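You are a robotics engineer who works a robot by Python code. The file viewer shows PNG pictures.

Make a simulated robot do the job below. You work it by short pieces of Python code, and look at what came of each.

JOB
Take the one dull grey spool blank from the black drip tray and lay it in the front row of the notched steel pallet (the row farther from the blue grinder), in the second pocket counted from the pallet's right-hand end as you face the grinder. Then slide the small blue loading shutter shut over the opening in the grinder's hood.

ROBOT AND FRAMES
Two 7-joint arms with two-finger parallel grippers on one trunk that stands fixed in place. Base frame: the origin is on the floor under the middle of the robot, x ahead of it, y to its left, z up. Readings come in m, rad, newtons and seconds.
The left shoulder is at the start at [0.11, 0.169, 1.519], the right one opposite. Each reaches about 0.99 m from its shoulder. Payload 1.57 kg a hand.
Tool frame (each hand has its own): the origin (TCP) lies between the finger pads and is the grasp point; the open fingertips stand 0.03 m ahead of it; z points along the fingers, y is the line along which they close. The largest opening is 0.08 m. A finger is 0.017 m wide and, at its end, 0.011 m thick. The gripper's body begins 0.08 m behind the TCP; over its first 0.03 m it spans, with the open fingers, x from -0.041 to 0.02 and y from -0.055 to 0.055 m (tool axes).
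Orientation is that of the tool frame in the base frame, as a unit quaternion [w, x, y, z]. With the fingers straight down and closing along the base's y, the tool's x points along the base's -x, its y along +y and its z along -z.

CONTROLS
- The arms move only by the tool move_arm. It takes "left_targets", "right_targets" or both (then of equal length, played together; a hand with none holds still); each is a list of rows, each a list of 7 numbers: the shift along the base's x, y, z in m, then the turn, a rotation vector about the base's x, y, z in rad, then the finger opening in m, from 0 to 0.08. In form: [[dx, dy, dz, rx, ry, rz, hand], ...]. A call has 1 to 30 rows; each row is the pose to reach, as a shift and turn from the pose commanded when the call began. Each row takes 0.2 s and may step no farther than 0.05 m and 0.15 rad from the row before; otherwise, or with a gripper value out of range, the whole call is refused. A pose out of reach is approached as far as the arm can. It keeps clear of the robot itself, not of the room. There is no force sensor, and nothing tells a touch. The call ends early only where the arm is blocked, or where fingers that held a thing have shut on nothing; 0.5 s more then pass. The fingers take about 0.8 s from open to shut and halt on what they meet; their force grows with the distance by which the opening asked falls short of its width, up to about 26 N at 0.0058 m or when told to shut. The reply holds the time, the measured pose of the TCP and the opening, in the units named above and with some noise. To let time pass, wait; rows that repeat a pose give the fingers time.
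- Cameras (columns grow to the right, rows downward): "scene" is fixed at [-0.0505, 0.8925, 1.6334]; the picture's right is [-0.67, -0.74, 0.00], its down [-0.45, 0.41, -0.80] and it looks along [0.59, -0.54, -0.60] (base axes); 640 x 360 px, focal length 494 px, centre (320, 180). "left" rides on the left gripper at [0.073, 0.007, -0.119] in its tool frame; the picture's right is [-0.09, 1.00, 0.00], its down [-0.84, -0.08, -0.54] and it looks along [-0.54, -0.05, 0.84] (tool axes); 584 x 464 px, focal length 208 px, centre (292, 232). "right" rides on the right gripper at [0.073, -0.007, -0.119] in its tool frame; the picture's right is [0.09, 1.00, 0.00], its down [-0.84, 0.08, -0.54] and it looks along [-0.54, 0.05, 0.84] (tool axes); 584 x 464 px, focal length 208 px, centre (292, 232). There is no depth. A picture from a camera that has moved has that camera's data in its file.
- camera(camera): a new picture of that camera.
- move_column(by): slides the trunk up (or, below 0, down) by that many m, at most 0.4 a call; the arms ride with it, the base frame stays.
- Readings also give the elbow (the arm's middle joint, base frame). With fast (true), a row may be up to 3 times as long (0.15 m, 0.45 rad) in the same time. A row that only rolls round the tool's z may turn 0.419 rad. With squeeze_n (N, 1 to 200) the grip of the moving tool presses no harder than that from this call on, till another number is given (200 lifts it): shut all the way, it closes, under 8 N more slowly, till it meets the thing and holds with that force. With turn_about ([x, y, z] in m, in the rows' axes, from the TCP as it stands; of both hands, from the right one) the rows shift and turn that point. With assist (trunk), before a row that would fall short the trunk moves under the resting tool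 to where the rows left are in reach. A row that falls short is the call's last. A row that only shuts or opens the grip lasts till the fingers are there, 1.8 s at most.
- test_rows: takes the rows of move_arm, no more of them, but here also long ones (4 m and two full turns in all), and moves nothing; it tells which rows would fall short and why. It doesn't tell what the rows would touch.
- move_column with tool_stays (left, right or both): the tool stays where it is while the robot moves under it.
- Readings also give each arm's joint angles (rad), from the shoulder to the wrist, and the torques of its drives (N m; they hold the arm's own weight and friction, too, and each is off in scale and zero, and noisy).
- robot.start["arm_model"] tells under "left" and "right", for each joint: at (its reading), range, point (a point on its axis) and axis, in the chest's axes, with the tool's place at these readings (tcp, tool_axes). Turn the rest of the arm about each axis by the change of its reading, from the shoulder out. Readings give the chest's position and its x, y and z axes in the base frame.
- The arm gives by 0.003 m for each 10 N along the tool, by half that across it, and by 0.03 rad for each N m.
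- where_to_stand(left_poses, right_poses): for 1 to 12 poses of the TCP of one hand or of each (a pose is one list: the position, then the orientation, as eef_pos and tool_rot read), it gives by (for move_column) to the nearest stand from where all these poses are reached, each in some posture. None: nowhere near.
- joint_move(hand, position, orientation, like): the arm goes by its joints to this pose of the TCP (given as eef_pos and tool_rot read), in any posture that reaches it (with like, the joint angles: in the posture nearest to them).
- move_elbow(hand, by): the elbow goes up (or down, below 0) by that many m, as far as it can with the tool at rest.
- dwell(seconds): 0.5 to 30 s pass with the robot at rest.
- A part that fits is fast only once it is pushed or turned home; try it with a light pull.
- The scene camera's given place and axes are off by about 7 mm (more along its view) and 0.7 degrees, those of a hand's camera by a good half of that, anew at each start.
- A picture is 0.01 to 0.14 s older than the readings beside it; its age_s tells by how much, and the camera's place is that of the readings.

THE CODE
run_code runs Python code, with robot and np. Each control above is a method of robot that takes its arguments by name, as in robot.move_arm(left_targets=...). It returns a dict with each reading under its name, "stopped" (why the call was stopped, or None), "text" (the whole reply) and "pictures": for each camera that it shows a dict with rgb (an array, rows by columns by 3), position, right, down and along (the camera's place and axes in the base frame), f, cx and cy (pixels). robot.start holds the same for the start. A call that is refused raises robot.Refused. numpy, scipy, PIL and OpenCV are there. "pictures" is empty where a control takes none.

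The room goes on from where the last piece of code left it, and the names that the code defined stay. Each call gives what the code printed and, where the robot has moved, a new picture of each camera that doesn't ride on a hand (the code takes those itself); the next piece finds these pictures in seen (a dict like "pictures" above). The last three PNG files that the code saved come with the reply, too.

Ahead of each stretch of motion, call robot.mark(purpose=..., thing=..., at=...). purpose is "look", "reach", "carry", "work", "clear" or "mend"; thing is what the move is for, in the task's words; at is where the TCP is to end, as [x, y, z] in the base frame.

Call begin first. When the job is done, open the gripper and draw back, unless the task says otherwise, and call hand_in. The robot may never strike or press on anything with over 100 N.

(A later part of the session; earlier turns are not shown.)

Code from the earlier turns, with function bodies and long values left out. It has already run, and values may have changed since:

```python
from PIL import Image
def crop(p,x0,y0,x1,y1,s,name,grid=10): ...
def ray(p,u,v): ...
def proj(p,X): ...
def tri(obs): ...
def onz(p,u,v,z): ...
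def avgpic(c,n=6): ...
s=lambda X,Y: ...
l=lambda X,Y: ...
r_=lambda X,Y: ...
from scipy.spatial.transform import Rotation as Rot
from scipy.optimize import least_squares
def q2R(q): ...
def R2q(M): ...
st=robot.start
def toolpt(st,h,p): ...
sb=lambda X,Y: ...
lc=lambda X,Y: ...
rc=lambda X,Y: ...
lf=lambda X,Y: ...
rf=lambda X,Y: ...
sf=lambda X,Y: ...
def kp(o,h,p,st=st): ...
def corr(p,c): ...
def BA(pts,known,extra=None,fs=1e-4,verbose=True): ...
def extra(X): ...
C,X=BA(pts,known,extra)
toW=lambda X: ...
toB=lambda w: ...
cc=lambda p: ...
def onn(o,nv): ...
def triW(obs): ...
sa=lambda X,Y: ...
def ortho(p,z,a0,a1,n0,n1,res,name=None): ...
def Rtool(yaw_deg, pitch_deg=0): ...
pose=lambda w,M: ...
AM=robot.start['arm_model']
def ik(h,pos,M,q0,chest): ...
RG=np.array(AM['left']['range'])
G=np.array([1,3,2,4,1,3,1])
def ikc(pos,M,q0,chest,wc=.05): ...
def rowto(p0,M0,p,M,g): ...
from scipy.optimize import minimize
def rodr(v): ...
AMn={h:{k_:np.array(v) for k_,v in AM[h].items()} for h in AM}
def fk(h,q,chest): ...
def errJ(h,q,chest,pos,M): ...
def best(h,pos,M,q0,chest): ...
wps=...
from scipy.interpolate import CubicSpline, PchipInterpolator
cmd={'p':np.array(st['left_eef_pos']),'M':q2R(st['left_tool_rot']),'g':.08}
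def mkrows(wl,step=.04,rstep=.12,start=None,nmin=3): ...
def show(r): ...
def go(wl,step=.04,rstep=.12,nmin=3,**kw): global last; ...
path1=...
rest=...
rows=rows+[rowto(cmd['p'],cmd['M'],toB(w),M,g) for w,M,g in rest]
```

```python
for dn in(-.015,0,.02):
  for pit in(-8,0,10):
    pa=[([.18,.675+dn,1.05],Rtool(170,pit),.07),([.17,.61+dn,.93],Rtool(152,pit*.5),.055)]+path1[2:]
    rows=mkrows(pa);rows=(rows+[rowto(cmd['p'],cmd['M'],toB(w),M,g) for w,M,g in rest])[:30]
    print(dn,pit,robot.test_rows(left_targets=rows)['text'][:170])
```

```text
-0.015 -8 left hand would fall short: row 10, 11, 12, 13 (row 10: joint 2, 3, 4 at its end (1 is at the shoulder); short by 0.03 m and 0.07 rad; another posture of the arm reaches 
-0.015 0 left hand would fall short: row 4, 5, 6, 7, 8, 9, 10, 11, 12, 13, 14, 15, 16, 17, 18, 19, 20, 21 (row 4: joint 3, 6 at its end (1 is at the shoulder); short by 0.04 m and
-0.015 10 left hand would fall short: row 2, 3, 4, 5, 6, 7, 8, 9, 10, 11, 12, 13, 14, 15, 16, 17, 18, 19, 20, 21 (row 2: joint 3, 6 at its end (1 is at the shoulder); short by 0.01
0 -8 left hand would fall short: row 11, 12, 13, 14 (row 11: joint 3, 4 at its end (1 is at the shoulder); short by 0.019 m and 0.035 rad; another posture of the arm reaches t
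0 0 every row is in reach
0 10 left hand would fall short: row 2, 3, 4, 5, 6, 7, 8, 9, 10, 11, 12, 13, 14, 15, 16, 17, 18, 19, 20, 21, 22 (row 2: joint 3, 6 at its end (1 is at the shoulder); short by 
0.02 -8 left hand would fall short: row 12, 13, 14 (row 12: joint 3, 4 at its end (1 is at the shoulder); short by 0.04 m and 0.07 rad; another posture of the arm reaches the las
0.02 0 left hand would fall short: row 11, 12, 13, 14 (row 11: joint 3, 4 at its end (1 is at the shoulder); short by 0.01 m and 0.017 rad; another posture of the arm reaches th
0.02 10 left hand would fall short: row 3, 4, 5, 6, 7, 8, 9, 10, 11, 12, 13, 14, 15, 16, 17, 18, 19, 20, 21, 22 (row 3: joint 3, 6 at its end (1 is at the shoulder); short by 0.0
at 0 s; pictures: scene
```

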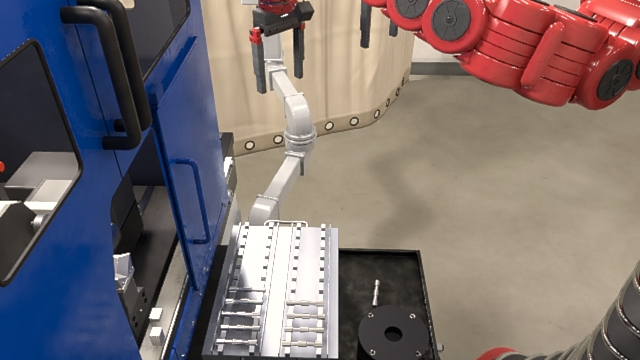

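```python
ch=np.array(st['chest position'])
for w,y in wps[3:]:
    q,mg=best('left',toB(w),Rtool(y),np.array([.8,.45,-.35,-.15,0,-.25,-.3]),ch+[0,0,-.05]);print(w,q.round(2),round(mg,2),toW(fk('left',q,ch+[0,0,-.05])[2][3]).round(3))
qh,mg=best('left',toB([.149,.469,.77]),Rtool(126.8),np.array([.8,.45,-.35,-.15,0,-.25,-.3]),ch);print(qh,mg)
q0=np.array(st['left_joint angles'])
pr=fk('right',np.array(st['right_joint angles']),ch);print('right',[toW(p).round(3) for p in pr[2]],toW(pr[0]))
for t in np.linspace(0,1,11):
    p,M,ps,_=fk('left',q0+(qh-q0)*t,ch);print(round(t,1),toW(p).round(3),toW(M[:,2]).round(2),'elbow',toW(ps[3]).round(3),'wrist',toW(ps[5]).round(3))
```

```text
[0.149, 0.48, 0.76] [ 0.28  0.34  0.01 -0.2   0.04 -0.08 -1.25] 0.41 [0.17  0.522 1.165]
[0.149, 0.469, 0.657] [ 0.19  0.21  0.05 -0.01  0.13 -0.21 -1.27] 1.17 [0.138 0.445 1.066]
[0.155, 0.5, 0.8] [ 0.28  0.38  0.02 -0.23  0.06 -0.08 -0.9 ] 0.28 [0.173 0.541 1.205]
[0.17, 0.56, 0.84] [ 0.81  0.4  -0.4  -0.18 -0.46 -0.21  0.34] 0.45 [0.145 0.548 1.248]
[0.1945, 0.6385, 0.84] [ 0.69  0.39 -0.25 -0.06 -0.22 -0.33  0.69] 0.76 [0.135 0.565 1.226]
[0.1945, 0.6385, 0.8] [ 0.6   0.35 -0.18 -0.   -0.2  -0.35  0.59] 0.9 [0.135 0.549 1.178]
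[ 0.2468606   0.29494915  0.01983754 -0.14468237  0.08342583 -0.10354616 -1.28569128] 0.6081105009492948
right [array([ 0.197, -0.041,  1.519]), array([0.275, 0.005, 1.372]), array([0.349, 0.079, 1.41 ]), array([0.352, 0.299, 1.477]), array([0.35 , 0.351, 1.501]), array([0.345, 0.493, 1.467]), array([0.345, 0.493, 1.407])] [0.34491448 0.4933984  1.2516299 ]
0.0 [0.185 0.691 1.23 ] [ 0.    0.01 -1.  ] elbow [0.049 0.55  1.463] wrist [0.185 0.689 1.445]
0.1 [0.217 0.705 1.2  ] [ 0.12  0.   -0.99] elbow [0.061 0.563 1.449] wrist [0.191 0.705 1.414]
0.2 [0.244 0.712 1.162] [ 0.21 -0.01 -0.98] elbow [0.074 0.575 1.429] wrist [0.199 0.714 1.372]
0.3 [0.266 0.71  1.115] [ 0.27 -0.02 -0.96] elbow [0.09  0.582 1.405] wrist [0.209 0.714 1.322]
0.4 [0.282 0.698 1.062] [ 0.3  -0.03 -0.95] elbow [0.106 0.585 1.376] wrist [0.218 0.704 1.267]
0.5 [0.289 0.676 1.004] [ 0.3  -0.03 -0.95] elbow [0.123 0.583 1.343] wrist [0.224 0.683 1.209]
0.6 [0.285 0.644 0.945] [ 0.28 -0.04 -0.96] elbow [0.138 0.576 1.309] wrist [0.225 0.652 1.152]
0.7 [0.27  0.604 0.889] [ 0.24 -0.04 -0.97] elbow [0.151 0.563 1.274] wrist [0.219 0.612 1.098]
0.8 [0.242 0.559 0.839] [ 0.17 -0.03 -0.98] elbow [0.159 0.545 1.24 ] wrist [0.205 0.566 1.051]
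0.9 [0.201 0.513 0.798] [ 0.09 -0.02 -1.  ] elbow [0.164 0.523 1.207] wrist [0.181 0.518 1.013]
1.0 [0.149 0.469 0.77 ] [ 0. -0. -1.] elbow [0.163 0.499 1.178] wrist [0.149 0.469 0.985]
at 0 s; pictures: none, as the robot has not moved
```

```python
def ikq3(pos,M,q0,chest,q3):
    f=lambda q:np.r_[errJ('left',q,chest,pos,M)[0],q[2]-q3]
    return least_squares(f,q0).x
for q3 in(-.15,-.3,-.4):
    qh=ikq3(toB([.149,.469,.80]),Rtool(126.8),np.array([.5,.3,-.2,-.15,0,-.1,-1]),ch,q3);print(qh.round(2))
    for t in np.linspace(.2,1,9):
        p,M,ps,_=fk('left',q0+(qh-q0)*t,ch);print(round(t,1),toW(p).round(3),toW(M[:,2]).round(2),'elbow',toW(ps[3]).round(3),'wrist',toW(ps[5]).round(3))
```

```text
[ 0.34  0.31 -0.15 -0.2  -0.78 -0.08 -0.26]
0.2 [0.206 0.726 1.149] [ 0.05  0.08 -1.  ] elbow [0.08  0.567 1.43 ] wrist [0.196 0.709 1.363]
0.3 [0.21 0.73 1.1 ] [ 0.03  0.11 -0.99] elbow [0.098 0.572 1.408] wrist [0.203 0.706 1.313]
0.4 [0.211 0.722 1.048] [ 0.01  0.13 -0.99] elbow [0.116 0.573 1.383] wrist [0.209 0.694 1.261]
0.5 [0.209 0.704 0.995] [-0.02  0.15 -0.99] elbow [0.136 0.569 1.355] wrist [0.213 0.672 1.208]
0.6 [0.205 0.676 0.945] [-0.04  0.16 -0.99] elbow [0.154 0.561 1.325] wrist [0.213 0.642 1.157]
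0.7 [0.199 0.639 0.898] [-0.04  0.15 -0.99] elbow [0.171 0.549 1.294] wrist [0.208 0.606 1.11 ]
0.8 [0.189 0.593 0.856] [-0.03  0.13 -0.99] elbow [0.186 0.532 1.262] wrist [0.197 0.565 1.069]
0.9 [0.176 0.54  0.821] [-0.02  0.08 -1.  ] elbow [0.197 0.511 1.23 ] wrist [0.18  0.523 1.036]
1.0 [0.156 0.479 0.794] [-0.   -0.01 -1.  ] elbow [0.203 0.487 1.199] wrist [0.156 0.48  1.009]
[ 0.59  0.29 -0.3  -0.2  -1.17 -0.14  0.1 ]
0.2 [0.176 0.727 1.141] [-0.04  0.08 -1.  ] elbow [0.072 0.565 1.425] wrist [0.184 0.709 1.355]
0.3 [0.168 0.732 1.092] [-0.08  0.12 -0.99] elbow [0.086 0.569 1.402] wrist [0.185 0.706 1.305]
0.4 [0.159 0.727 1.042] [-0.13  0.15 -0.98] elbow [0.1   0.57  1.376] wrist [0.187 0.694 1.253]
0.5 [0.153 0.714 0.994] [-0.16  0.18 -0.97] elbow [0.116 0.567 1.348] wrist [0.188 0.674 1.202]
0.6 [0.151 0.692 0.947] [-0.17  0.21 -0.96] elbow [0.131 0.56  1.319] wrist [0.188 0.647 1.154]
0.7 [0.153 0.66  0.902] [-0.16  0.21 -0.96] elbow [0.146 0.548 1.289] wrist [0.186 0.614 1.109]
0.8 [0.157 0.617 0.859] [-0.12  0.19 -0.98] elbow [0.159 0.533 1.258] wrist [0.182 0.576 1.069]
0.9 [0.162 0.56  0.82 ] [-0.06  0.12 -0.99] elbow [0.17  0.513 1.227] wrist [0.175 0.535 1.033]
1.0 [0.163 0.489 0.787] [-0.   -0.01 -1.  ] elbow [0.179 0.489 1.197] wrist [0.164 0.491 1.002]
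[ 0.82  0.27 -0.4  -0.36 -2.22 -0.22  1.24]
0.2 [0.083 0.728 1.128] [-0.31  0.06 -0.95] elbow [0.062 0.565 1.422] wrist [0.15  0.714 1.332]
0.3 [0.034 0.732 1.089] [-0.47  0.11 -0.88] elbow [0.07  0.569 1.398] wrist [0.135 0.708 1.277]
0.4 [-0.002  0.735  1.059] [-0.58  0.19 -0.79] elbow [0.08  0.57  1.373] wrist [0.124 0.693 1.228]
0.5 [-0.017  0.738  1.029] [-0.62  0.31 -0.72] elbow [0.09  0.568 1.346] wrist [0.117 0.672 1.183]
0.6 [-0.007  0.737  0.992] [-0.58  0.42 -0.7 ] elbow [0.101 0.563 1.319] wrist [0.117 0.646 1.143]
0.7 [0.024 0.719 0.944] [-0.45  0.48 -0.75] elbow [0.112 0.554 1.291] wrist [0.121 0.615 1.105]
0.8 [0.069 0.672 0.888] [-0.28  0.45 -0.85] elbow [0.123 0.541 1.262] wrist [0.129 0.576 1.07 ]
0.9 [0.115 0.588 0.834] [-0.12  0.28 -0.95] elbow [0.133 0.524 1.234] wrist [0.14  0.527 1.039]
1.0 [0.149 0.469 0.8  ] [ 0. -0. -1.] elbow [0.142 0.504 1.207] wrist [0.149 0.469 1.015]
at 0 s; pictures: none, as the robot has not moved
```

```python
for wz,q3 in(([.149,.469,.80],0),([.149,.469,.80],-.06),([.152,.48,.80],-.06),([.152,.48,.80],-.1)):
    qh=ikq3(toB(wz),Rtool(126.8),np.array([.25,.3,0,-.15,0,-.1,-1.2]),ch,q3);print(qh.round(2))
    for t in np.linspace(.2,1,9):
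        p,M,ps,_=fk('left',q0+(qh-q0)*t,ch);print(round(t,1),toW(p).round(3),toW(M[:,2]).round(2),'elbow',toW(ps[3]).round(3),'wrist',toW(ps[5]).round(3))
```

```text
[ 0.26  0.33 -0.   -0.19  0.   -0.07 -1.19]
0.2 [0.236 0.713 1.16 ] [ 0.18  0.   -0.98] elbow [0.075 0.573 1.434] wrist [0.197 0.712 1.371]
0.3 [0.254 0.711 1.113] [ 0.23  0.   -0.97] elbow [0.09  0.58  1.412] wrist [0.205 0.711 1.323]
0.4 [0.266 0.699 1.062] [ 0.25 -0.   -0.97] elbow [0.107 0.584 1.386] wrist [0.212 0.7   1.27 ]
0.5 [0.27  0.677 1.007] [ 0.25 -0.01 -0.97] elbow [0.123 0.583 1.358] wrist [0.217 0.679 1.215]
0.6 [0.266 0.645 0.953] [ 0.23 -0.01 -0.97] elbow [0.139 0.578 1.327] wrist [0.217 0.648 1.162]
0.7 [0.251 0.605 0.902] [ 0.19 -0.02 -0.98] elbow [0.153 0.567 1.295] wrist [0.211 0.609 1.113]
0.8 [0.226 0.56  0.858] [ 0.13 -0.02 -0.99] elbow [0.164 0.552 1.263] wrist [0.198 0.564 1.071]
0.9 [0.192 0.514 0.823] [ 0.07 -0.01 -1.  ] elbow [0.171 0.534 1.232] wrist [0.177 0.516 1.038]
1.0 [0.149 0.469 0.8  ] [ 0. -0. -1.] elbow [0.174 0.513 1.204] wrist [0.149 0.469 1.015]
[ 0.28  0.32 -0.06 -0.2  -0.34 -0.07 -0.78]
0.2 [0.225 0.719 1.155] [ 0.13  0.04 -0.99] elbow [0.078 0.57  1.433] wrist [0.198 0.71  1.368]
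0.3 [0.237 0.719 1.106] [ 0.15  0.05 -0.99] elbow [0.095 0.576 1.411] wrist [0.206 0.708 1.319]
0.4 [0.245 0.708 1.053] [ 0.15  0.06 -0.99] elbow [0.113 0.579 1.386] wrist [0.213 0.696 1.266]
0.5 [0.246 0.686 0.999] [ 0.13  0.06 -0.99] elbow [0.131 0.577 1.358] wrist [0.217 0.674 1.212]
0.6 [0.24  0.654 0.946] [ 0.11  0.05 -0.99] elbow [0.149 0.57  1.328] wrist [0.217 0.642 1.159]
0.7 [0.228 0.614 0.898] [ 0.08  0.05 -1.  ] elbow [0.165 0.558 1.296] wrist [0.211 0.604 1.112]
0.8 [0.208 0.568 0.856] [ 0.05  0.04 -1.  ] elbow [0.178 0.543 1.264] wrist [0.198 0.56  1.071]
0.9 [0.182 0.519 0.823] [ 0.02  0.02 -1.  ] elbow [0.187 0.523 1.233] wrist [0.177 0.514 1.038]
1.0 [0.149 0.469 0.8  ] [ 0. -0. -1.] elbow [0.192 0.501 1.203] wrist [0.149 0.469 1.015]
[ 0.31  0.33 -0.06 -0.18 -0.26 -0.09 -0.89]
0.2 [0.225 0.718 1.158] [ 0.14  0.03 -0.99] elbow [0.076 0.571 1.433] wrist [0.196 0.711 1.37 ]
0.3 [0.239 0.718 1.111] [ 0.16  0.04 -0.99] elbow [0.092 0.577 1.412] wrist [0.204 0.71  1.322]
0.4 [0.247 0.709 1.059] [ 0.17  0.04 -0.98] elbow [0.109 0.58  1.387] wrist [0.211 0.7   1.271]
0.5 [0.249 0.688 1.005] [ 0.16  0.04 -0.99] elbow [0.126 0.579 1.359] wrist [0.215 0.679 1.217]
0.6 [0.244 0.658 0.952] [ 0.13  0.04 -0.99] elbow [0.142 0.573 1.329] wrist [0.215 0.65  1.165]
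0.7 [0.232 0.62  0.903] [ 0.1   0.03 -0.99] elbow [0.157 0.563 1.298] wrist [0.21  0.613 1.117]
0.8 [0.212 0.576 0.86 ] [ 0.07  0.02 -1.  ] elbow [0.17  0.549 1.266] wrist [0.198 0.571 1.074]
0.9 [0.185 0.528 0.825] [ 0.03  0.01 -1.  ] elbow [0.179 0.53  1.235] wrist [0.178 0.525 1.04 ]
1.0 [0.152 0.48  0.8  ] [ 0. -0. -1.] elbow [0.184 0.509 1.206] wrist [0.152 0.48  1.015]
[ 0.33  0.32 -0.1  -0.19 -0.48 -0.08 -0.62]
0.2 [0.217 0.722 1.154] [ 0.1   0.05 -0.99] elbow [0.078 0.569 1.432] wrist [0.196 0.71  1.368]
0.3 [0.226 0.723 1.106] [ 0.11  0.07 -0.99] elbow [0.094 0.575 1.411] wrist [0.203 0.708 1.319]
0.4 [0.231 0.714 1.054] [ 0.1   0.08 -0.99] elbow [0.112 0.577 1.386] wrist [0.21  0.697 1.267]
0.5 [0.231 0.694 1.   ] [ 0.08  0.09 -0.99] elbow [0.13  0.575 1.359] wrist [0.214 0.676 1.214]
0.6 [0.226 0.665 0.949] [ 0.06  0.09 -0.99] elbow [0.147 0.569 1.329] wrist [0.214 0.646 1.162]
0.7 [0.216 0.627 0.901] [ 0.04  0.08 -1.  ] elbow [0.163 0.558 1.298] wrist [0.208 0.61  1.115]
0.8 [0.2   0.582 0.859] [ 0.02  0.07 -1.  ] elbow [0.177 0.542 1.266] wrist [0.196 0.568 1.074]
0.9 [0.179 0.533 0.825] [ 0.01  0.04 -1.  ] elbow [0.187 0.523 1.235] wrist [0.177 0.524 1.04 ]
1.0 [0.152 0.48  0.8  ] [ 0. -0. -1.] elbow [0.193 0.501 1.205] wrist [0.152 0.48  1.015]
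at 0 s; pictures: none, as the robot has not moved
```

```python
CH={}
for h in('left','right'):
    m=AMn[h];d=m['tool_axes'][2].copy();subs=[];Ls=.0575
    for i in range(6,-1,-1):
        u=m['axis'][i]/np.linalg.norm(m['axis'][i]);p=m['point'][i].copy()
        if subs:
            v=subs[0][1]-p;print(h,i+1,'len',round(v@d,4),'off',round(np.linalg.norm(v-d*(v@d)),4))
        for j in range(G[i]):
            subs.insert(0,(i,p.copy(),u));d=rodr(-u*m['at'][i])@d;p=p-d*Ls
    CH[h]=subs
def fk(h,q,chest):
    m=AMn[h];M=np.eye(3);t=np.zeros(3);ps=[];ax=[]
    for i,p,u in CH[h]:
        Ri=rodr(u*(q[i]-m['at'][i]));ps.append(M@p+t+chest);ax.append(M@u);t=M@(p-Ri@p)+t;M=M@Ri
    return M@m['tcp']+t+chest,M@m['tool_axes'].T,np.array(ps),np.array(ax)
SEL=np.zeros((15,7))
for j,(i,_,_) in enumerate(CH['left']): SEL[j,i]=1
def errJ(h,q,chest,pos,M):
    p,Mq,ps,ax=fk(h,q,chest)
    return np.r_[p-pos,Rot.from_matrix(Mq@M.T).as_rotvec()],np.vstack([np.cross(ax,p-ps).T,ax.T])@SEL
for by in(0,-.05,-.1,-.15,-.2):
    print('by',by)
    for w,y in wps:
        o=[]
        for q00 in([.8,.45,-.35,-.15,0,-.25,-.3],[1.5,.4,-.5,0,.3,-.4,0],[.3,.1,0,.2,0,-.4,-1]):
            q,mg=best('left',toB(w),Rtool(y),np.array(q00),ch+[0,0,by]);o.append((mg,q))
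        mg,q=max(o,key=lambda a:a[0])
        print(w,[round(a[0],2) for a in o],q.round(2),toW(fk('left',q,ch+[0,0,by])[2][9]).round(3))
```

```text
left 6 len 0.06 off 0.0
left 5 len 0.0546 off 0.0001
left 4 len 0.0576 off 0.0
left 3 len 0.0579 off 0.0001
left 2 len 0.0577 off 0.0
left 1 len 0.085 off 0.0002
right 6 len 0.06 off 0.0
right 5 len 0.0546 off 0.0002
right 4 len 0.0576 off 0.0001
right 3 len 0.0578 off 0.0
right 2 len 0.0576 off 0.0001
right 1 len 0.0851 off 0.0002
by 0
[0.18, 0.68, 1.05] [0.03, 0.03, 0.07] [ 1.16  0.33 -0.59  0.18 -0.6  -0.66 -0.47] [0.089 0.509 1.281]
[0.17, 0.6, 0.92] [0.04, 0.04, 0.22] [ 0.86  0.13 -0.52  0.32 -0.96 -0.61 -1.14] [0.137 0.407 1.174]
[0.16, 0.53, 0.83] [0.02, 0.02, 0.39] [ 0.72  0.05 -0.43  0.36 -0.85 -0.55 -1.33] [0.13  0.339 1.112]
[0.149, 0.48, 0.76] [0.12, 0.12, 0.57] [ 0.67  0.01 -0.34  0.35 -0.69 -0.49 -1.49] [0.107 0.298 1.069]
[0.149, 0.469, 0.657] [0.7, -9, 1.0] [ 0.47  0.09 -0.13  0.18 -0.29 -0.35 -1.17] [0.07  0.337 1.027]
[0.155, 0.5, 0.8] [0.02, 0.02, 0.46] [ 0.67  0.02 -0.4   0.37 -0.79 -0.53 -1.14] [0.122 0.312 1.092]
[0.17, 0.56, 0.84] [0.14, 0.14, 0.39] [ 0.78  0.09 -0.43  0.32 -0.83 -0.55 -0.57] [0.128 0.371 1.121]
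[0.1945, 0.6385, 0.84] [0.61, 0.61, -9] [ 0.8   0.44 -0.32 -0.13 -0.2  -0.29  0.74] [0.105 0.541 1.232]
[0.1945, 0.6385, 0.8] [0.83, 0.83, -9] [ 0.66  0.37 -0.21 -0.05 -0.23 -0.32  0.65] [0.108 0.524 1.18 ]
by -0.05
[0.18, 0.68, 1.05] [-0.05, -0.05, -0.01] [ 1.23  0.38 -0.63  0.17 -0.47 -0.68 -0.39] [0.077 0.518 1.269]
[0.17, 0.6, 0.92] [-0.22, -0.24, 0.1] [ 0.83  0.15 -0.58  0.35 -1.09 -0.65 -1.2 ] [0.149 0.407 1.156]
[0.16, 0.53, 0.83] [-0.21, -0.3, 0.27] [ 0.65  0.05 -0.49  0.41 -1.   -0.59 -1.41] [0.146 0.335 1.092]
[0.149, 0.48, 0.76] [-0.12, -0.13, 0.42] [ 0.61 -0.   -0.42  0.41 -0.84 -0.54 -1.59] [0.125 0.289 1.046]
[0.149, 0.469, 0.657] [0.36, -9, 0.75] [ 0.64  0.03 -0.25  0.28 -0.53 -0.43 -1.35] [0.087 0.305 0.993]
[0.155, 0.5, 0.8] [-0.23, -0.32, 0.33] [ 0.6   0.02 -0.47  0.43 -0.94 -0.57 -1.23] [0.14  0.306 1.071]
[0.17, 0.56, 0.84] [-0.07, -0.07, 0.26] [ 0.74  0.09 -0.5   0.37 -0.98 -0.59 -0.65] [0.145 0.366 1.101]
[0.1945, 0.6385, 0.84] [0.4, 0.4, -9] [ 0.9   0.51 -0.43 -0.18 -0.04 -0.27  0.76] [0.107 0.546 1.236]
[0.1945, 0.6385, 0.8] [0.57, 0.57, -9] [ 0.82  0.46 -0.34 -0.14 -0.17 -0.28  0.75] [0.105 0.543 1.194]
by -0.1
[0.18, 0.68, 1.05] [-0.06, -0.06, -0.03] [ 1.29  0.46 -0.64  0.14 -0.19 -0.69 -0.27] [0.059 0.532 1.267]
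[0.17, 0.6, 0.92] [-0.53, -0.53, -0.01] [ 0.82  0.17 -0.63  0.37 -1.22 -0.68 -1.24] [0.157 0.408 1.14 ]
[0.16, 0.53, 0.83] [-9, -0.62, 0.15] [ 0.58  0.07 -0.55  0.45 -1.16 -0.63 -1.49] [0.161 0.335 1.074]
[0.149, 0.48, 0.76] [-0.6, -0.54, 0.29] [ 0.51  0.01 -0.48  0.46 -0.99 -0.58 -1.67] [0.142 0.285 1.026]
[0.149, 0.469, 0.657] [0.1, 0.1, 0.57] [ 0.64 -0.   -0.34  0.36 -0.69 -0.49 -1.48] [0.107 0.288 0.967]
[0.155, 0.5, 0.8] [-9, -0.63, 0.21] [ 0.51  0.04 -0.52  0.47 -1.1  -0.61 -1.31] [0.155 0.305 1.053]
[0.17, 0.56, 0.84] [-0.42, -0.55, 0.15] [ 0.69  0.1  -0.56  0.4  -1.12 -0.63 -0.73] [0.159 0.365 1.083]
[0.1945, 0.6385, 0.84] [0.2, 0.2, -9] [ 0.99  0.58 -0.53 -0.21  0.2  -0.28  0.72] [0.109 0.54  1.233]
[0.1945, 0.6385, 0.8] [0.36, 0.36, -9] [ 0.92  0.53 -0.45 -0.19  0.01 -0.27  0.76] [0.107 0.546 1.196]
by -0.15
[0.18, 0.68, 1.05] [0.02, 0.02, -9] [ 1.31  0.57 -0.62  0.1   0.15 -0.68 -0.18] [0.045 0.543 1.273]
[0.17, 0.6, 0.92] [-0.58, -0.58, -9] [ 1.69  0.68 -0.92 -0.01  0.46 -0.47 -0.42] [0.028 0.484 1.239]
[0.16, 0.53, 0.83] [-9, -9, -9] [ 1.24  0.78 -1.   -0.24  1.3  -0.25 -0.9 ] [0.103 0.442 1.189]
[0.149, 0.48, 0.76] [-9, -9, 0.18] [ 0.41  0.03 -0.54  0.51 -1.16 -0.62 -1.76] [0.158 0.285 1.008]
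[0.149, 0.469, 0.657] [-0.15, -0.18, 0.43] [ 0.58 -0.01 -0.41  0.42 -0.83 -0.54 -1.58] [0.125 0.278 0.944]
[0.155, 0.5, 0.8] [-9, -0.78, -9] [ 2.49  0.14 -1.02 -0.31 -1.   -0.44 -0.16] [-0.006  0.427  1.133]
[0.17, 0.56, 0.84] [-9, -0.71, 0.04] [ 0.64  0.13 -0.61  0.43 -1.27 -0.67 -0.79] [0.171 0.366 1.067]
[0.1945, 0.6385, 0.84] [-0.01, -0.01, 0.04] [ 0.84  0.22 -0.5   0.3  -0.81 -0.67  0.3 ] [0.137 0.454 1.067]
[0.1945, 0.6385, 0.8] [0.16, 0.16, -9] [ 1.    0.59 -0.55 -0.21  0.25 -0.29  0.71] [0.109 0.538 1.192]
by -0.2
[0.18, 0.68, 1.05] [0.0, 0.0, -9] [ 1.28  0.64 -0.57  0.08  0.37 -0.68 -0.16] [0.042 0.546 1.271]
[0.17, 0.6, 0.92] [-0.56, -0.56, -9] [ 1.72  0.8  -0.91  0.03  0.81 -0.49 -0.42] [0.025 0.483 1.23 ]
[0.16, 0.53, 0.83] [-9, -0.92, -9] [ 1.88  0.83 -1.09  0.04  0.78 -0.41 -0.47] [0.016 0.439 1.175]
[0.149, 0.48, 0.76] [-9, -1.02, -9] [ 2.5   0.21 -1.14 -0.3  -0.71 -0.4  -0.58] [-0.003  0.407  1.108]
[0.149, 0.469, 0.657] [-0.68, -0.57, 0.3] [ 0.47 -0.   -0.48  0.47 -0.98 -0.58 -1.67] [0.141 0.274 0.923]
[0.155, 0.5, 0.8] [-9, -0.96, -9] [ 2.61  0.11 -1.11 -0.32 -0.87 -0.47 -0.21] [-0.008  0.417  1.118]
[0.17, 0.56, 0.84] [-9, -0.78, -9] [ 1.75  0.77 -1.02 -0.    0.7  -0.42  0.16] [0.031 0.458 1.182]
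[0.1945, 0.6385, 0.84] [-0.19, -0.19, -0.04] [ 0.94  0.24 -0.6   0.29 -0.93 -0.69  0.3 ] [0.138 0.456 1.055]
[0.1945, 0.6385, 0.8] [-0.05, -0.05, 0.03] [ 0.88  0.22 -0.53  0.29 -0.85 -0.67  0.3 ] [0.137 0.454 1.026]
at 0 s; pictures: none, as the robot has not moved
```

```python
qh,mg=best('left',toB([.149,.469,.77]),Rtool(126.8),np.array([.67,.01,-.34,.35,-.69,-.49,-1.49]),ch);print(qh.round(3),mg)
for t in np.linspace(0,1,11):
    p,M,ps,_=fk('left',q0+(qh-q0)*t,ch);pr=fk('right',np.array(st['right_joint angles']),ch)
    dm=np.linalg.norm(np.vstack([ps[3:],p])[:,None]-np.vstack([pr[2],pr[0]])[None],axis=2).min()
    print(round(t,1),toW(p).round(3),toW(M[:,2]).round(2),'elbow',toW(ps[9]).round(3),'to right',round(dm,3))
for by in(0,-.03,-.06):
  q=qh.copy()
  for w,M,g in rest:
    q,mg=best('left',toB(w),M,q,ch+[0,0,by]);print(by,w,q.round(2),round(mg,2),toW(fk('left',q,ch+[0,0,by])[2][9]).round(3))
```

```text
[ 0.63  -0.005 -0.361  0.376 -0.725 -0.503 -1.514] 0.5343406023600354
0.0 [0.185 0.691 1.23 ] [ 0.    0.01 -1.  ] elbow [0.049 0.55  1.463] to right 0.253
0.1 [0.225 0.7   1.211] [ 0.13  0.03 -0.99] elbow [0.059 0.554 1.428] to right 0.242
0.2 [0.257 0.707 1.186] [ 0.24  0.04 -0.97] elbow [0.07  0.554 1.389] to right 0.24
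0.3 [0.281 0.71  1.154] [ 0.32  0.06 -0.95] elbow [0.082 0.547 1.347] to right 0.242
0.4 [0.297 0.707 1.112] [ 0.37  0.06 -0.93] elbow [0.095 0.534 1.302] to right 0.23
0.5 [0.302 0.696 1.061] [ 0.39  0.07 -0.92] elbow [0.107 0.512 1.256] to right 0.224
0.6 [0.297 0.675 1.001] [ 0.38  0.07 -0.92] elbow [0.118 0.481 1.211] to right 0.208
0.7 [0.279 0.641 0.937] [ 0.33  0.07 -0.94] elbow [0.124 0.442 1.168] to right 0.203
0.8 [0.249 0.594 0.873] [ 0.25  0.05 -0.97] elbow [0.126 0.395 1.13 ] to right 0.217
0.9 [0.206 0.535 0.816] [ 0.14  0.03 -0.99] elbow [0.122 0.342 1.098] to right 0.251
1.0 [0.149 0.469 0.77 ] [ 0. -0. -1.] elbow [0.112 0.285 1.073] to right 0.298
0 [0.149, 0.469, 0.65] [ 0.42  0.11 -0.1   0.16 -0.24 -0.33 -1.15] 1.05 [0.07  0.344 1.026]
0 [0.15, 0.475, 0.75] [ 0.66  0.01 -0.33  0.34 -0.66 -0.48 -1.37] 0.6 [0.104 0.296 1.063]
0 [0.156, 0.505, 0.815] [ 0.67  0.02 -0.42  0.38 -0.83 -0.54 -1.07] 0.42 [0.128 0.315 1.101]
0 [0.175, 0.57, 0.85] [ 0.8   0.1  -0.44  0.31 -0.83 -0.56 -0.37] 0.38 [0.13  0.382 1.129]
0 [0.1945, 0.6385, 0.84] [ 0.83  0.25 -0.33  0.14 -0.48 -0.48  0.51] 0.59 [0.104 0.477 1.151]
0 [0.1945, 0.6385, 0.795] [ 0.63  0.3  -0.19  0.05 -0.25 -0.39  0.57] 0.87 [0.105 0.499 1.148]
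0 [0.185, 0.645, 0.86] [ 0.89  0.24 -0.38  0.16 -0.54 -0.51  0.46] 0.51 [0.1   0.476 1.159]
0 [0.09, 0.69, 0.97] [ 0.72  0.1  -0.41  0.45 -0.83 -0.53 -0.1 ] 0.44 [0.109 0.395 1.152]
0 [-0.01, 0.74, 1.06] [ 0.83  0.08 -0.4   0.53 -0.65 -0.49 -0.43] 0.45 [0.068 0.402 1.159]
0 [-0.01, 0.805, 1.02] [ 0.92  0.13 -0.26  0.42 -0.4  -0.43 -0.18] 0.74 [0.022 0.446 1.134]
0 [-0.14, 0.805, 1.02] [ 1.27  0.14 -0.28  0.41 -0.21 -0.45 -0.47] 0.7 [-0.059  0.46   1.139]
0 [-0.28, 0.805, 1.02] [ 1.61  0.21 -0.26  0.32  0.03 -0.43 -0.65] 0.74 [-0.174  0.469  1.157]
0 [-0.28, 0.72, 1.08] [ 1.7   0.13 -0.47  0.47 -0.35 -0.58 -0.94] 0.31 [-0.122  0.45   1.189]
-0.03 [0.149, 0.469, 0.65] [ 0.58  0.06 -0.19  0.23 -0.42 -0.39 -1.26] 0.87 [0.076 0.32  1.002]
-0.03 [0.15, 0.475, 0.75] [ 0.63 -0.   -0.37  0.38 -0.75 -0.51 -1.44] 0.51 [0.115 0.289 1.049]
-0.03 [0.156, 0.505, 0.815] [ 0.62  0.03 -0.46  0.41 -0.92 -0.57 -1.13] 0.34 [0.138 0.312 1.088]
-0.03 [0.175, 0.57, 0.85] [ 0.78  0.1  -0.48  0.34 -0.92 -0.58 -0.43] 0.3 [0.14  0.378 1.116]
-0.03 [0.1945, 0.6385, 0.84] [ 0.89  0.23 -0.4   0.18 -0.59 -0.53  0.46] 0.46 [0.109 0.468 1.132]
-0.03 [0.1945, 0.6385, 0.795] [ 0.78  0.26 -0.3   0.12 -0.42 -0.46  0.53] 0.66 [0.102 0.482 1.118]
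-0.03 [0.185, 0.645, 0.86] [ 0.94  0.22 -0.43  0.19 -0.64 -0.55  0.42] 0.39 [0.107 0.469 1.142]
-0.03 [0.09, 0.69, 0.97] [ 0.7   0.12 -0.44  0.46 -0.92 -0.56 -0.15] 0.38 [0.119 0.399 1.142]
-0.03 [-0.01, 0.74, 1.06] [ 0.8   0.1  -0.43  0.55 -0.74 -0.52 -0.48] 0.39 [0.077 0.41  1.151]
-0.03 [-0.01, 0.805, 1.02] [ 0.93  0.14 -0.3   0.44 -0.47 -0.46 -0.23] 0.65 [0.031 0.452 1.122]
-0.03 [-0.14, 0.805, 1.02] [ 1.28  0.15 -0.33  0.42 -0.29 -0.48 -0.5 ] 0.61 [-0.052  0.468  1.127]
-0.03 [-0.28, 0.805, 1.02] [ 1.64  0.21 -0.3   0.33 -0.04 -0.46 -0.64] 0.65 [-0.17   0.475  1.144]
-0.03 [-0.28, 0.72, 1.08] [ 1.69  0.15 -0.51  0.48 -0.44 -0.6  -0.95] 0.24 [-0.121  0.458  1.181]
-0.06 [0.149, 0.469, 0.65] [ 0.64  0.03 -0.26  0.29 -0.54 -0.43 -1.36] 0.74 [0.088 0.304 0.984]
-0.06 [0.15, 0.475, 0.75] [ 0.59 -0.01 -0.42  0.42 -0.84 -0.54 -1.5 ] 0.42 [0.126 0.284 1.036]
-0.06 [0.156, 0.505, 0.815] [ 0.57  0.03 -0.49  0.44 -1.02 -0.59 -1.18] 0.27 [0.147 0.31  1.077]
-0.06 [0.175, 0.57, 0.85] [ 0.75  0.1  -0.52  0.36 -1.01 -0.61 -0.47] 0.22 [0.148 0.376 1.105]
-0.06 [0.1945, 0.6385, 0.84] [ 0.93  0.22 -0.45  0.21 -0.68 -0.56  0.42] 0.36 [0.115 0.461 1.116]
-0.06 [0.1945, 0.6385, 0.795] [ 0.86  0.24 -0.37  0.16 -0.53 -0.51  0.49] 0.52 [0.106 0.472 1.096]
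-0.06 [0.185, 0.645, 0.86] [ 0.97  0.22 -0.48  0.22 -0.72 -0.58  0.38] 0.3 [0.113 0.464 1.127]
-0.06 [0.09, 0.69, 0.97] [ 0.68  0.13 -0.47  0.48 -1.01 -0.58 -0.19] 0.31 [0.128 0.403 1.133]
-0.06 [-0.01, 0.74, 1.06] [ 0.78  0.13 -0.46  0.56 -0.83 -0.54 -0.52] 0.34 [0.085 0.419 1.144]
-0.06 [-0.01, 0.805, 1.02] [ 0.93  0.16 -0.34  0.45 -0.55 -0.49 -0.27] 0.58 [0.039 0.459 1.112]
-0.06 [-0.14, 0.805, 1.02] [ 1.29  0.16 -0.37  0.44 -0.37 -0.51 -0.52] 0.52 [-0.046  0.476  1.117]
-0.06 [-0.28, 0.805, 1.02] [ 1.67  0.22 -0.35  0.35 -0.11 -0.49 -0.64] 0.57 [-0.168  0.481  1.132]
-0.06 [-0.28, 0.72, 1.08] [ 1.68  0.17 -0.54  0.49 -0.53 -0.62 -0.95] 0.17 [-0.121  0.466  1.175]
at 0 s; pictures: none, as the robot has not moved
```

```python
wh=[.149,.469,.83];Mh=Rtool(126.8)
qh,mg=best('left',toB(wh),Mh,qh,ch);print(qh.round(3),mg)
print([toW(fk('left',q0+(qh-q0)*t,ch)[0]).round(3) for t in(.3,.5,.7,.8,.9,.95)])
robot.mark(purpose='reach',thing='dull grey spool blank',at=list(map(float,toB([.149,.469,.657]))))
last=robot.joint_move(hand='left',position=list(map(float,toB(wh))),orientation=list(map(float,R2q(Mh))),like=list(map(float,qh)))
cmd.update(p=toB(wh),M=Mh);show(last);print(last['text'])
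def pic(c,n=4):
    p=avgpic(c,n);p['cam']=c;return p
def full(p,name,s=2): Image.fromarray(p['rgb']).resize((p['rgb'].shape[1]*s,p['rgb'].shape[0]*s),Image.LANCZOS).save(name)
L1=pic('left');R1=pic('right');S1=pic('scene');st1=last
full(L1,'a.png');full(R1,'b.png')
```

```text
[ 0.532 -0.01  -0.446  0.446 -0.899 -0.559 -1.626] 0.3646857898571652
[array([0.303, 0.697, 1.177]), array([0.33 , 0.682, 1.104]), array([0.304, 0.632, 0.994]), array([0.269, 0.589, 0.932]), array([0.217, 0.534, 0.875]), array([0.185, 0.502, 0.851])]
stopped None | t 5.8 W [0.1488 0.4692 0.8308] cmd [0.149 0.469 0.83 ] rot err [ 0.002 -0.001  0.002] w 0.08
 q [0.511, -0.01, -0.442, 0.454, -0.892, -0.564, -1.628] tq [-0.12, 8.26, -4.28, 1.47, -0.06, 0.07, 0.16] elbow [0.132 0.271 1.106] chest [0.0046, 0.0007, 1.4339]
clock: 5.8
left_eef_pos: [0.437, 0.2265, 0.8308]
left_tool_rot: [0.0, 0.447, 0.895, 0.001]
left_width: 0.08
left_joint angles: [0.511, -0.01, -0.442, 0.454, -0.892, -0.564, -1.628]
left_joint torques: [-0.12, 8.26, -4.28, 1.47, -0.06, 0.07, 0.16]
left_elbow: [0.2847, 0.0982, 1.1064]
right_eef_pos: [0.5954, 0.1046, 1.2475]
right_tool_rot: [-0.001, -0.001, 1.0, -0.001]
right_width: 0.0799
right_joint angles: [0.239, 0.637, -0.475, 0.068, 0.305, -0.675, 0.819]
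right_joint torques: [0.0, 9.4, 3.19, 3.75, -0.21, 0.17, 0.12]
right_elbow: [0.4607, -0.0358, 1.4714]
trunk travel left (down, up): [-0.833, 0.057]
chest position: [0.0046, 0.0007, 1.4339]
chest axes: [[1.0, 0.0, -0.0026], [0.0, 1.0, -0.0004], [0.0026, 0.0004, 1.0]]
at 6 s; pictures: scene, a.png, b.png
```

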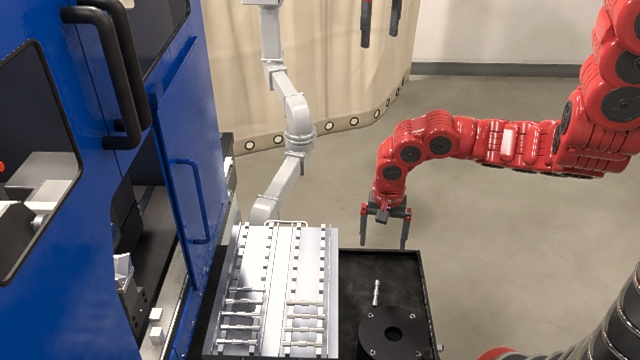

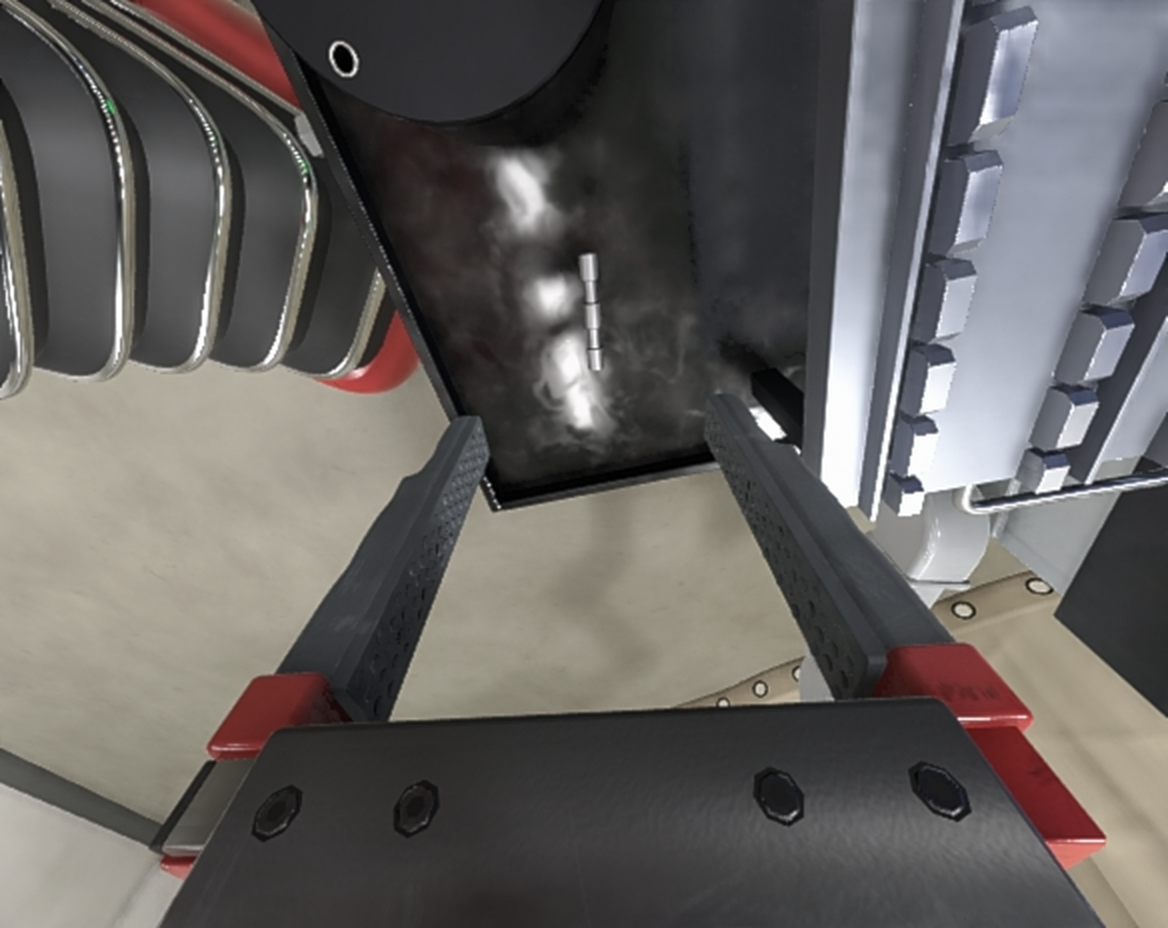

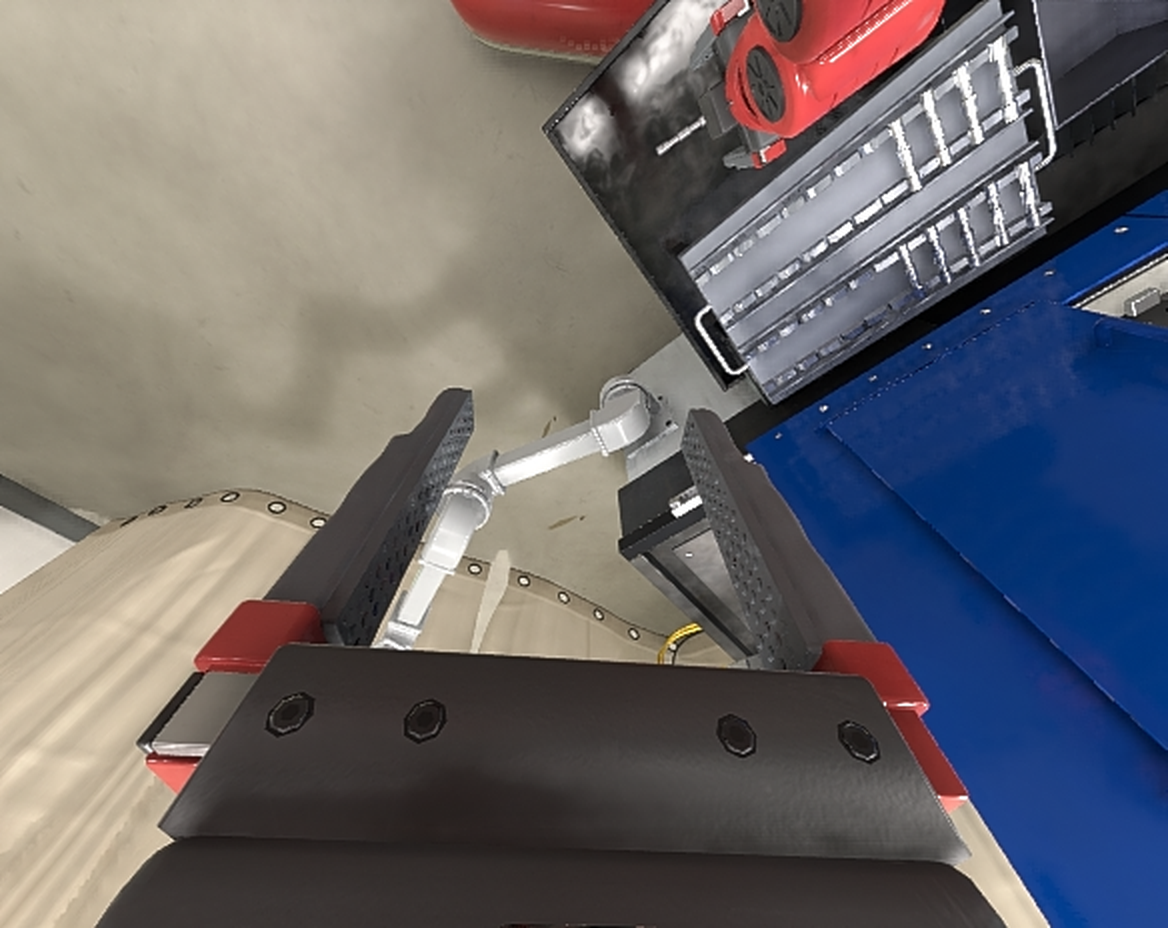

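```python
crop(L1,150,10,330,270,5,'a.png');crop(L1,400,60,584,270,6,'b.png');crop(S1,340,190,440,330,8,'c.png')
for n in ['blank_far','blank_near','tray corner']: print(n,(proj(cc(L1),X[n])-[150,10])*5)
for n in ['pal FR','tooth F0','tooth F0in']: print(n,(proj(cc(L1),X[n])-[400,60])*6)
for y in(.0455,-.0455): print((proj(cc(S1),toolpt(st1,'left',[0,y,.03]))-[340,190])*8)
print(fk('left',np.array(st1['left_joint angles']),np.array(st1['chest position']))[0],st1['left_eef_pos'])
print(q2R(st1['left_tool_rot']).T@(L1['position']-st1['left_eef_pos']))
```

```text
blank_far [735.90623744 873.12005263]
blank_near [710.42426372 578.71855861]
tray corner [ 477.8191736  1224.08625911]
pal FR [  39.68674895 1164.95183627]
tooth F0 [ 321.68529907 1142.61231002]
tooth F0in [ 740.19850218 1078.15145451]
[176.82045442 423.50281962]
[486.63222904 462.8459555 ]
[0.43619898 0.22556601 0.83432882] [0.437, 0.2265, 0.8308]
[ 0.07259935  0.00677543 -0.11772327]
at 6 s; pictures: a.png, b.png, c.png
```

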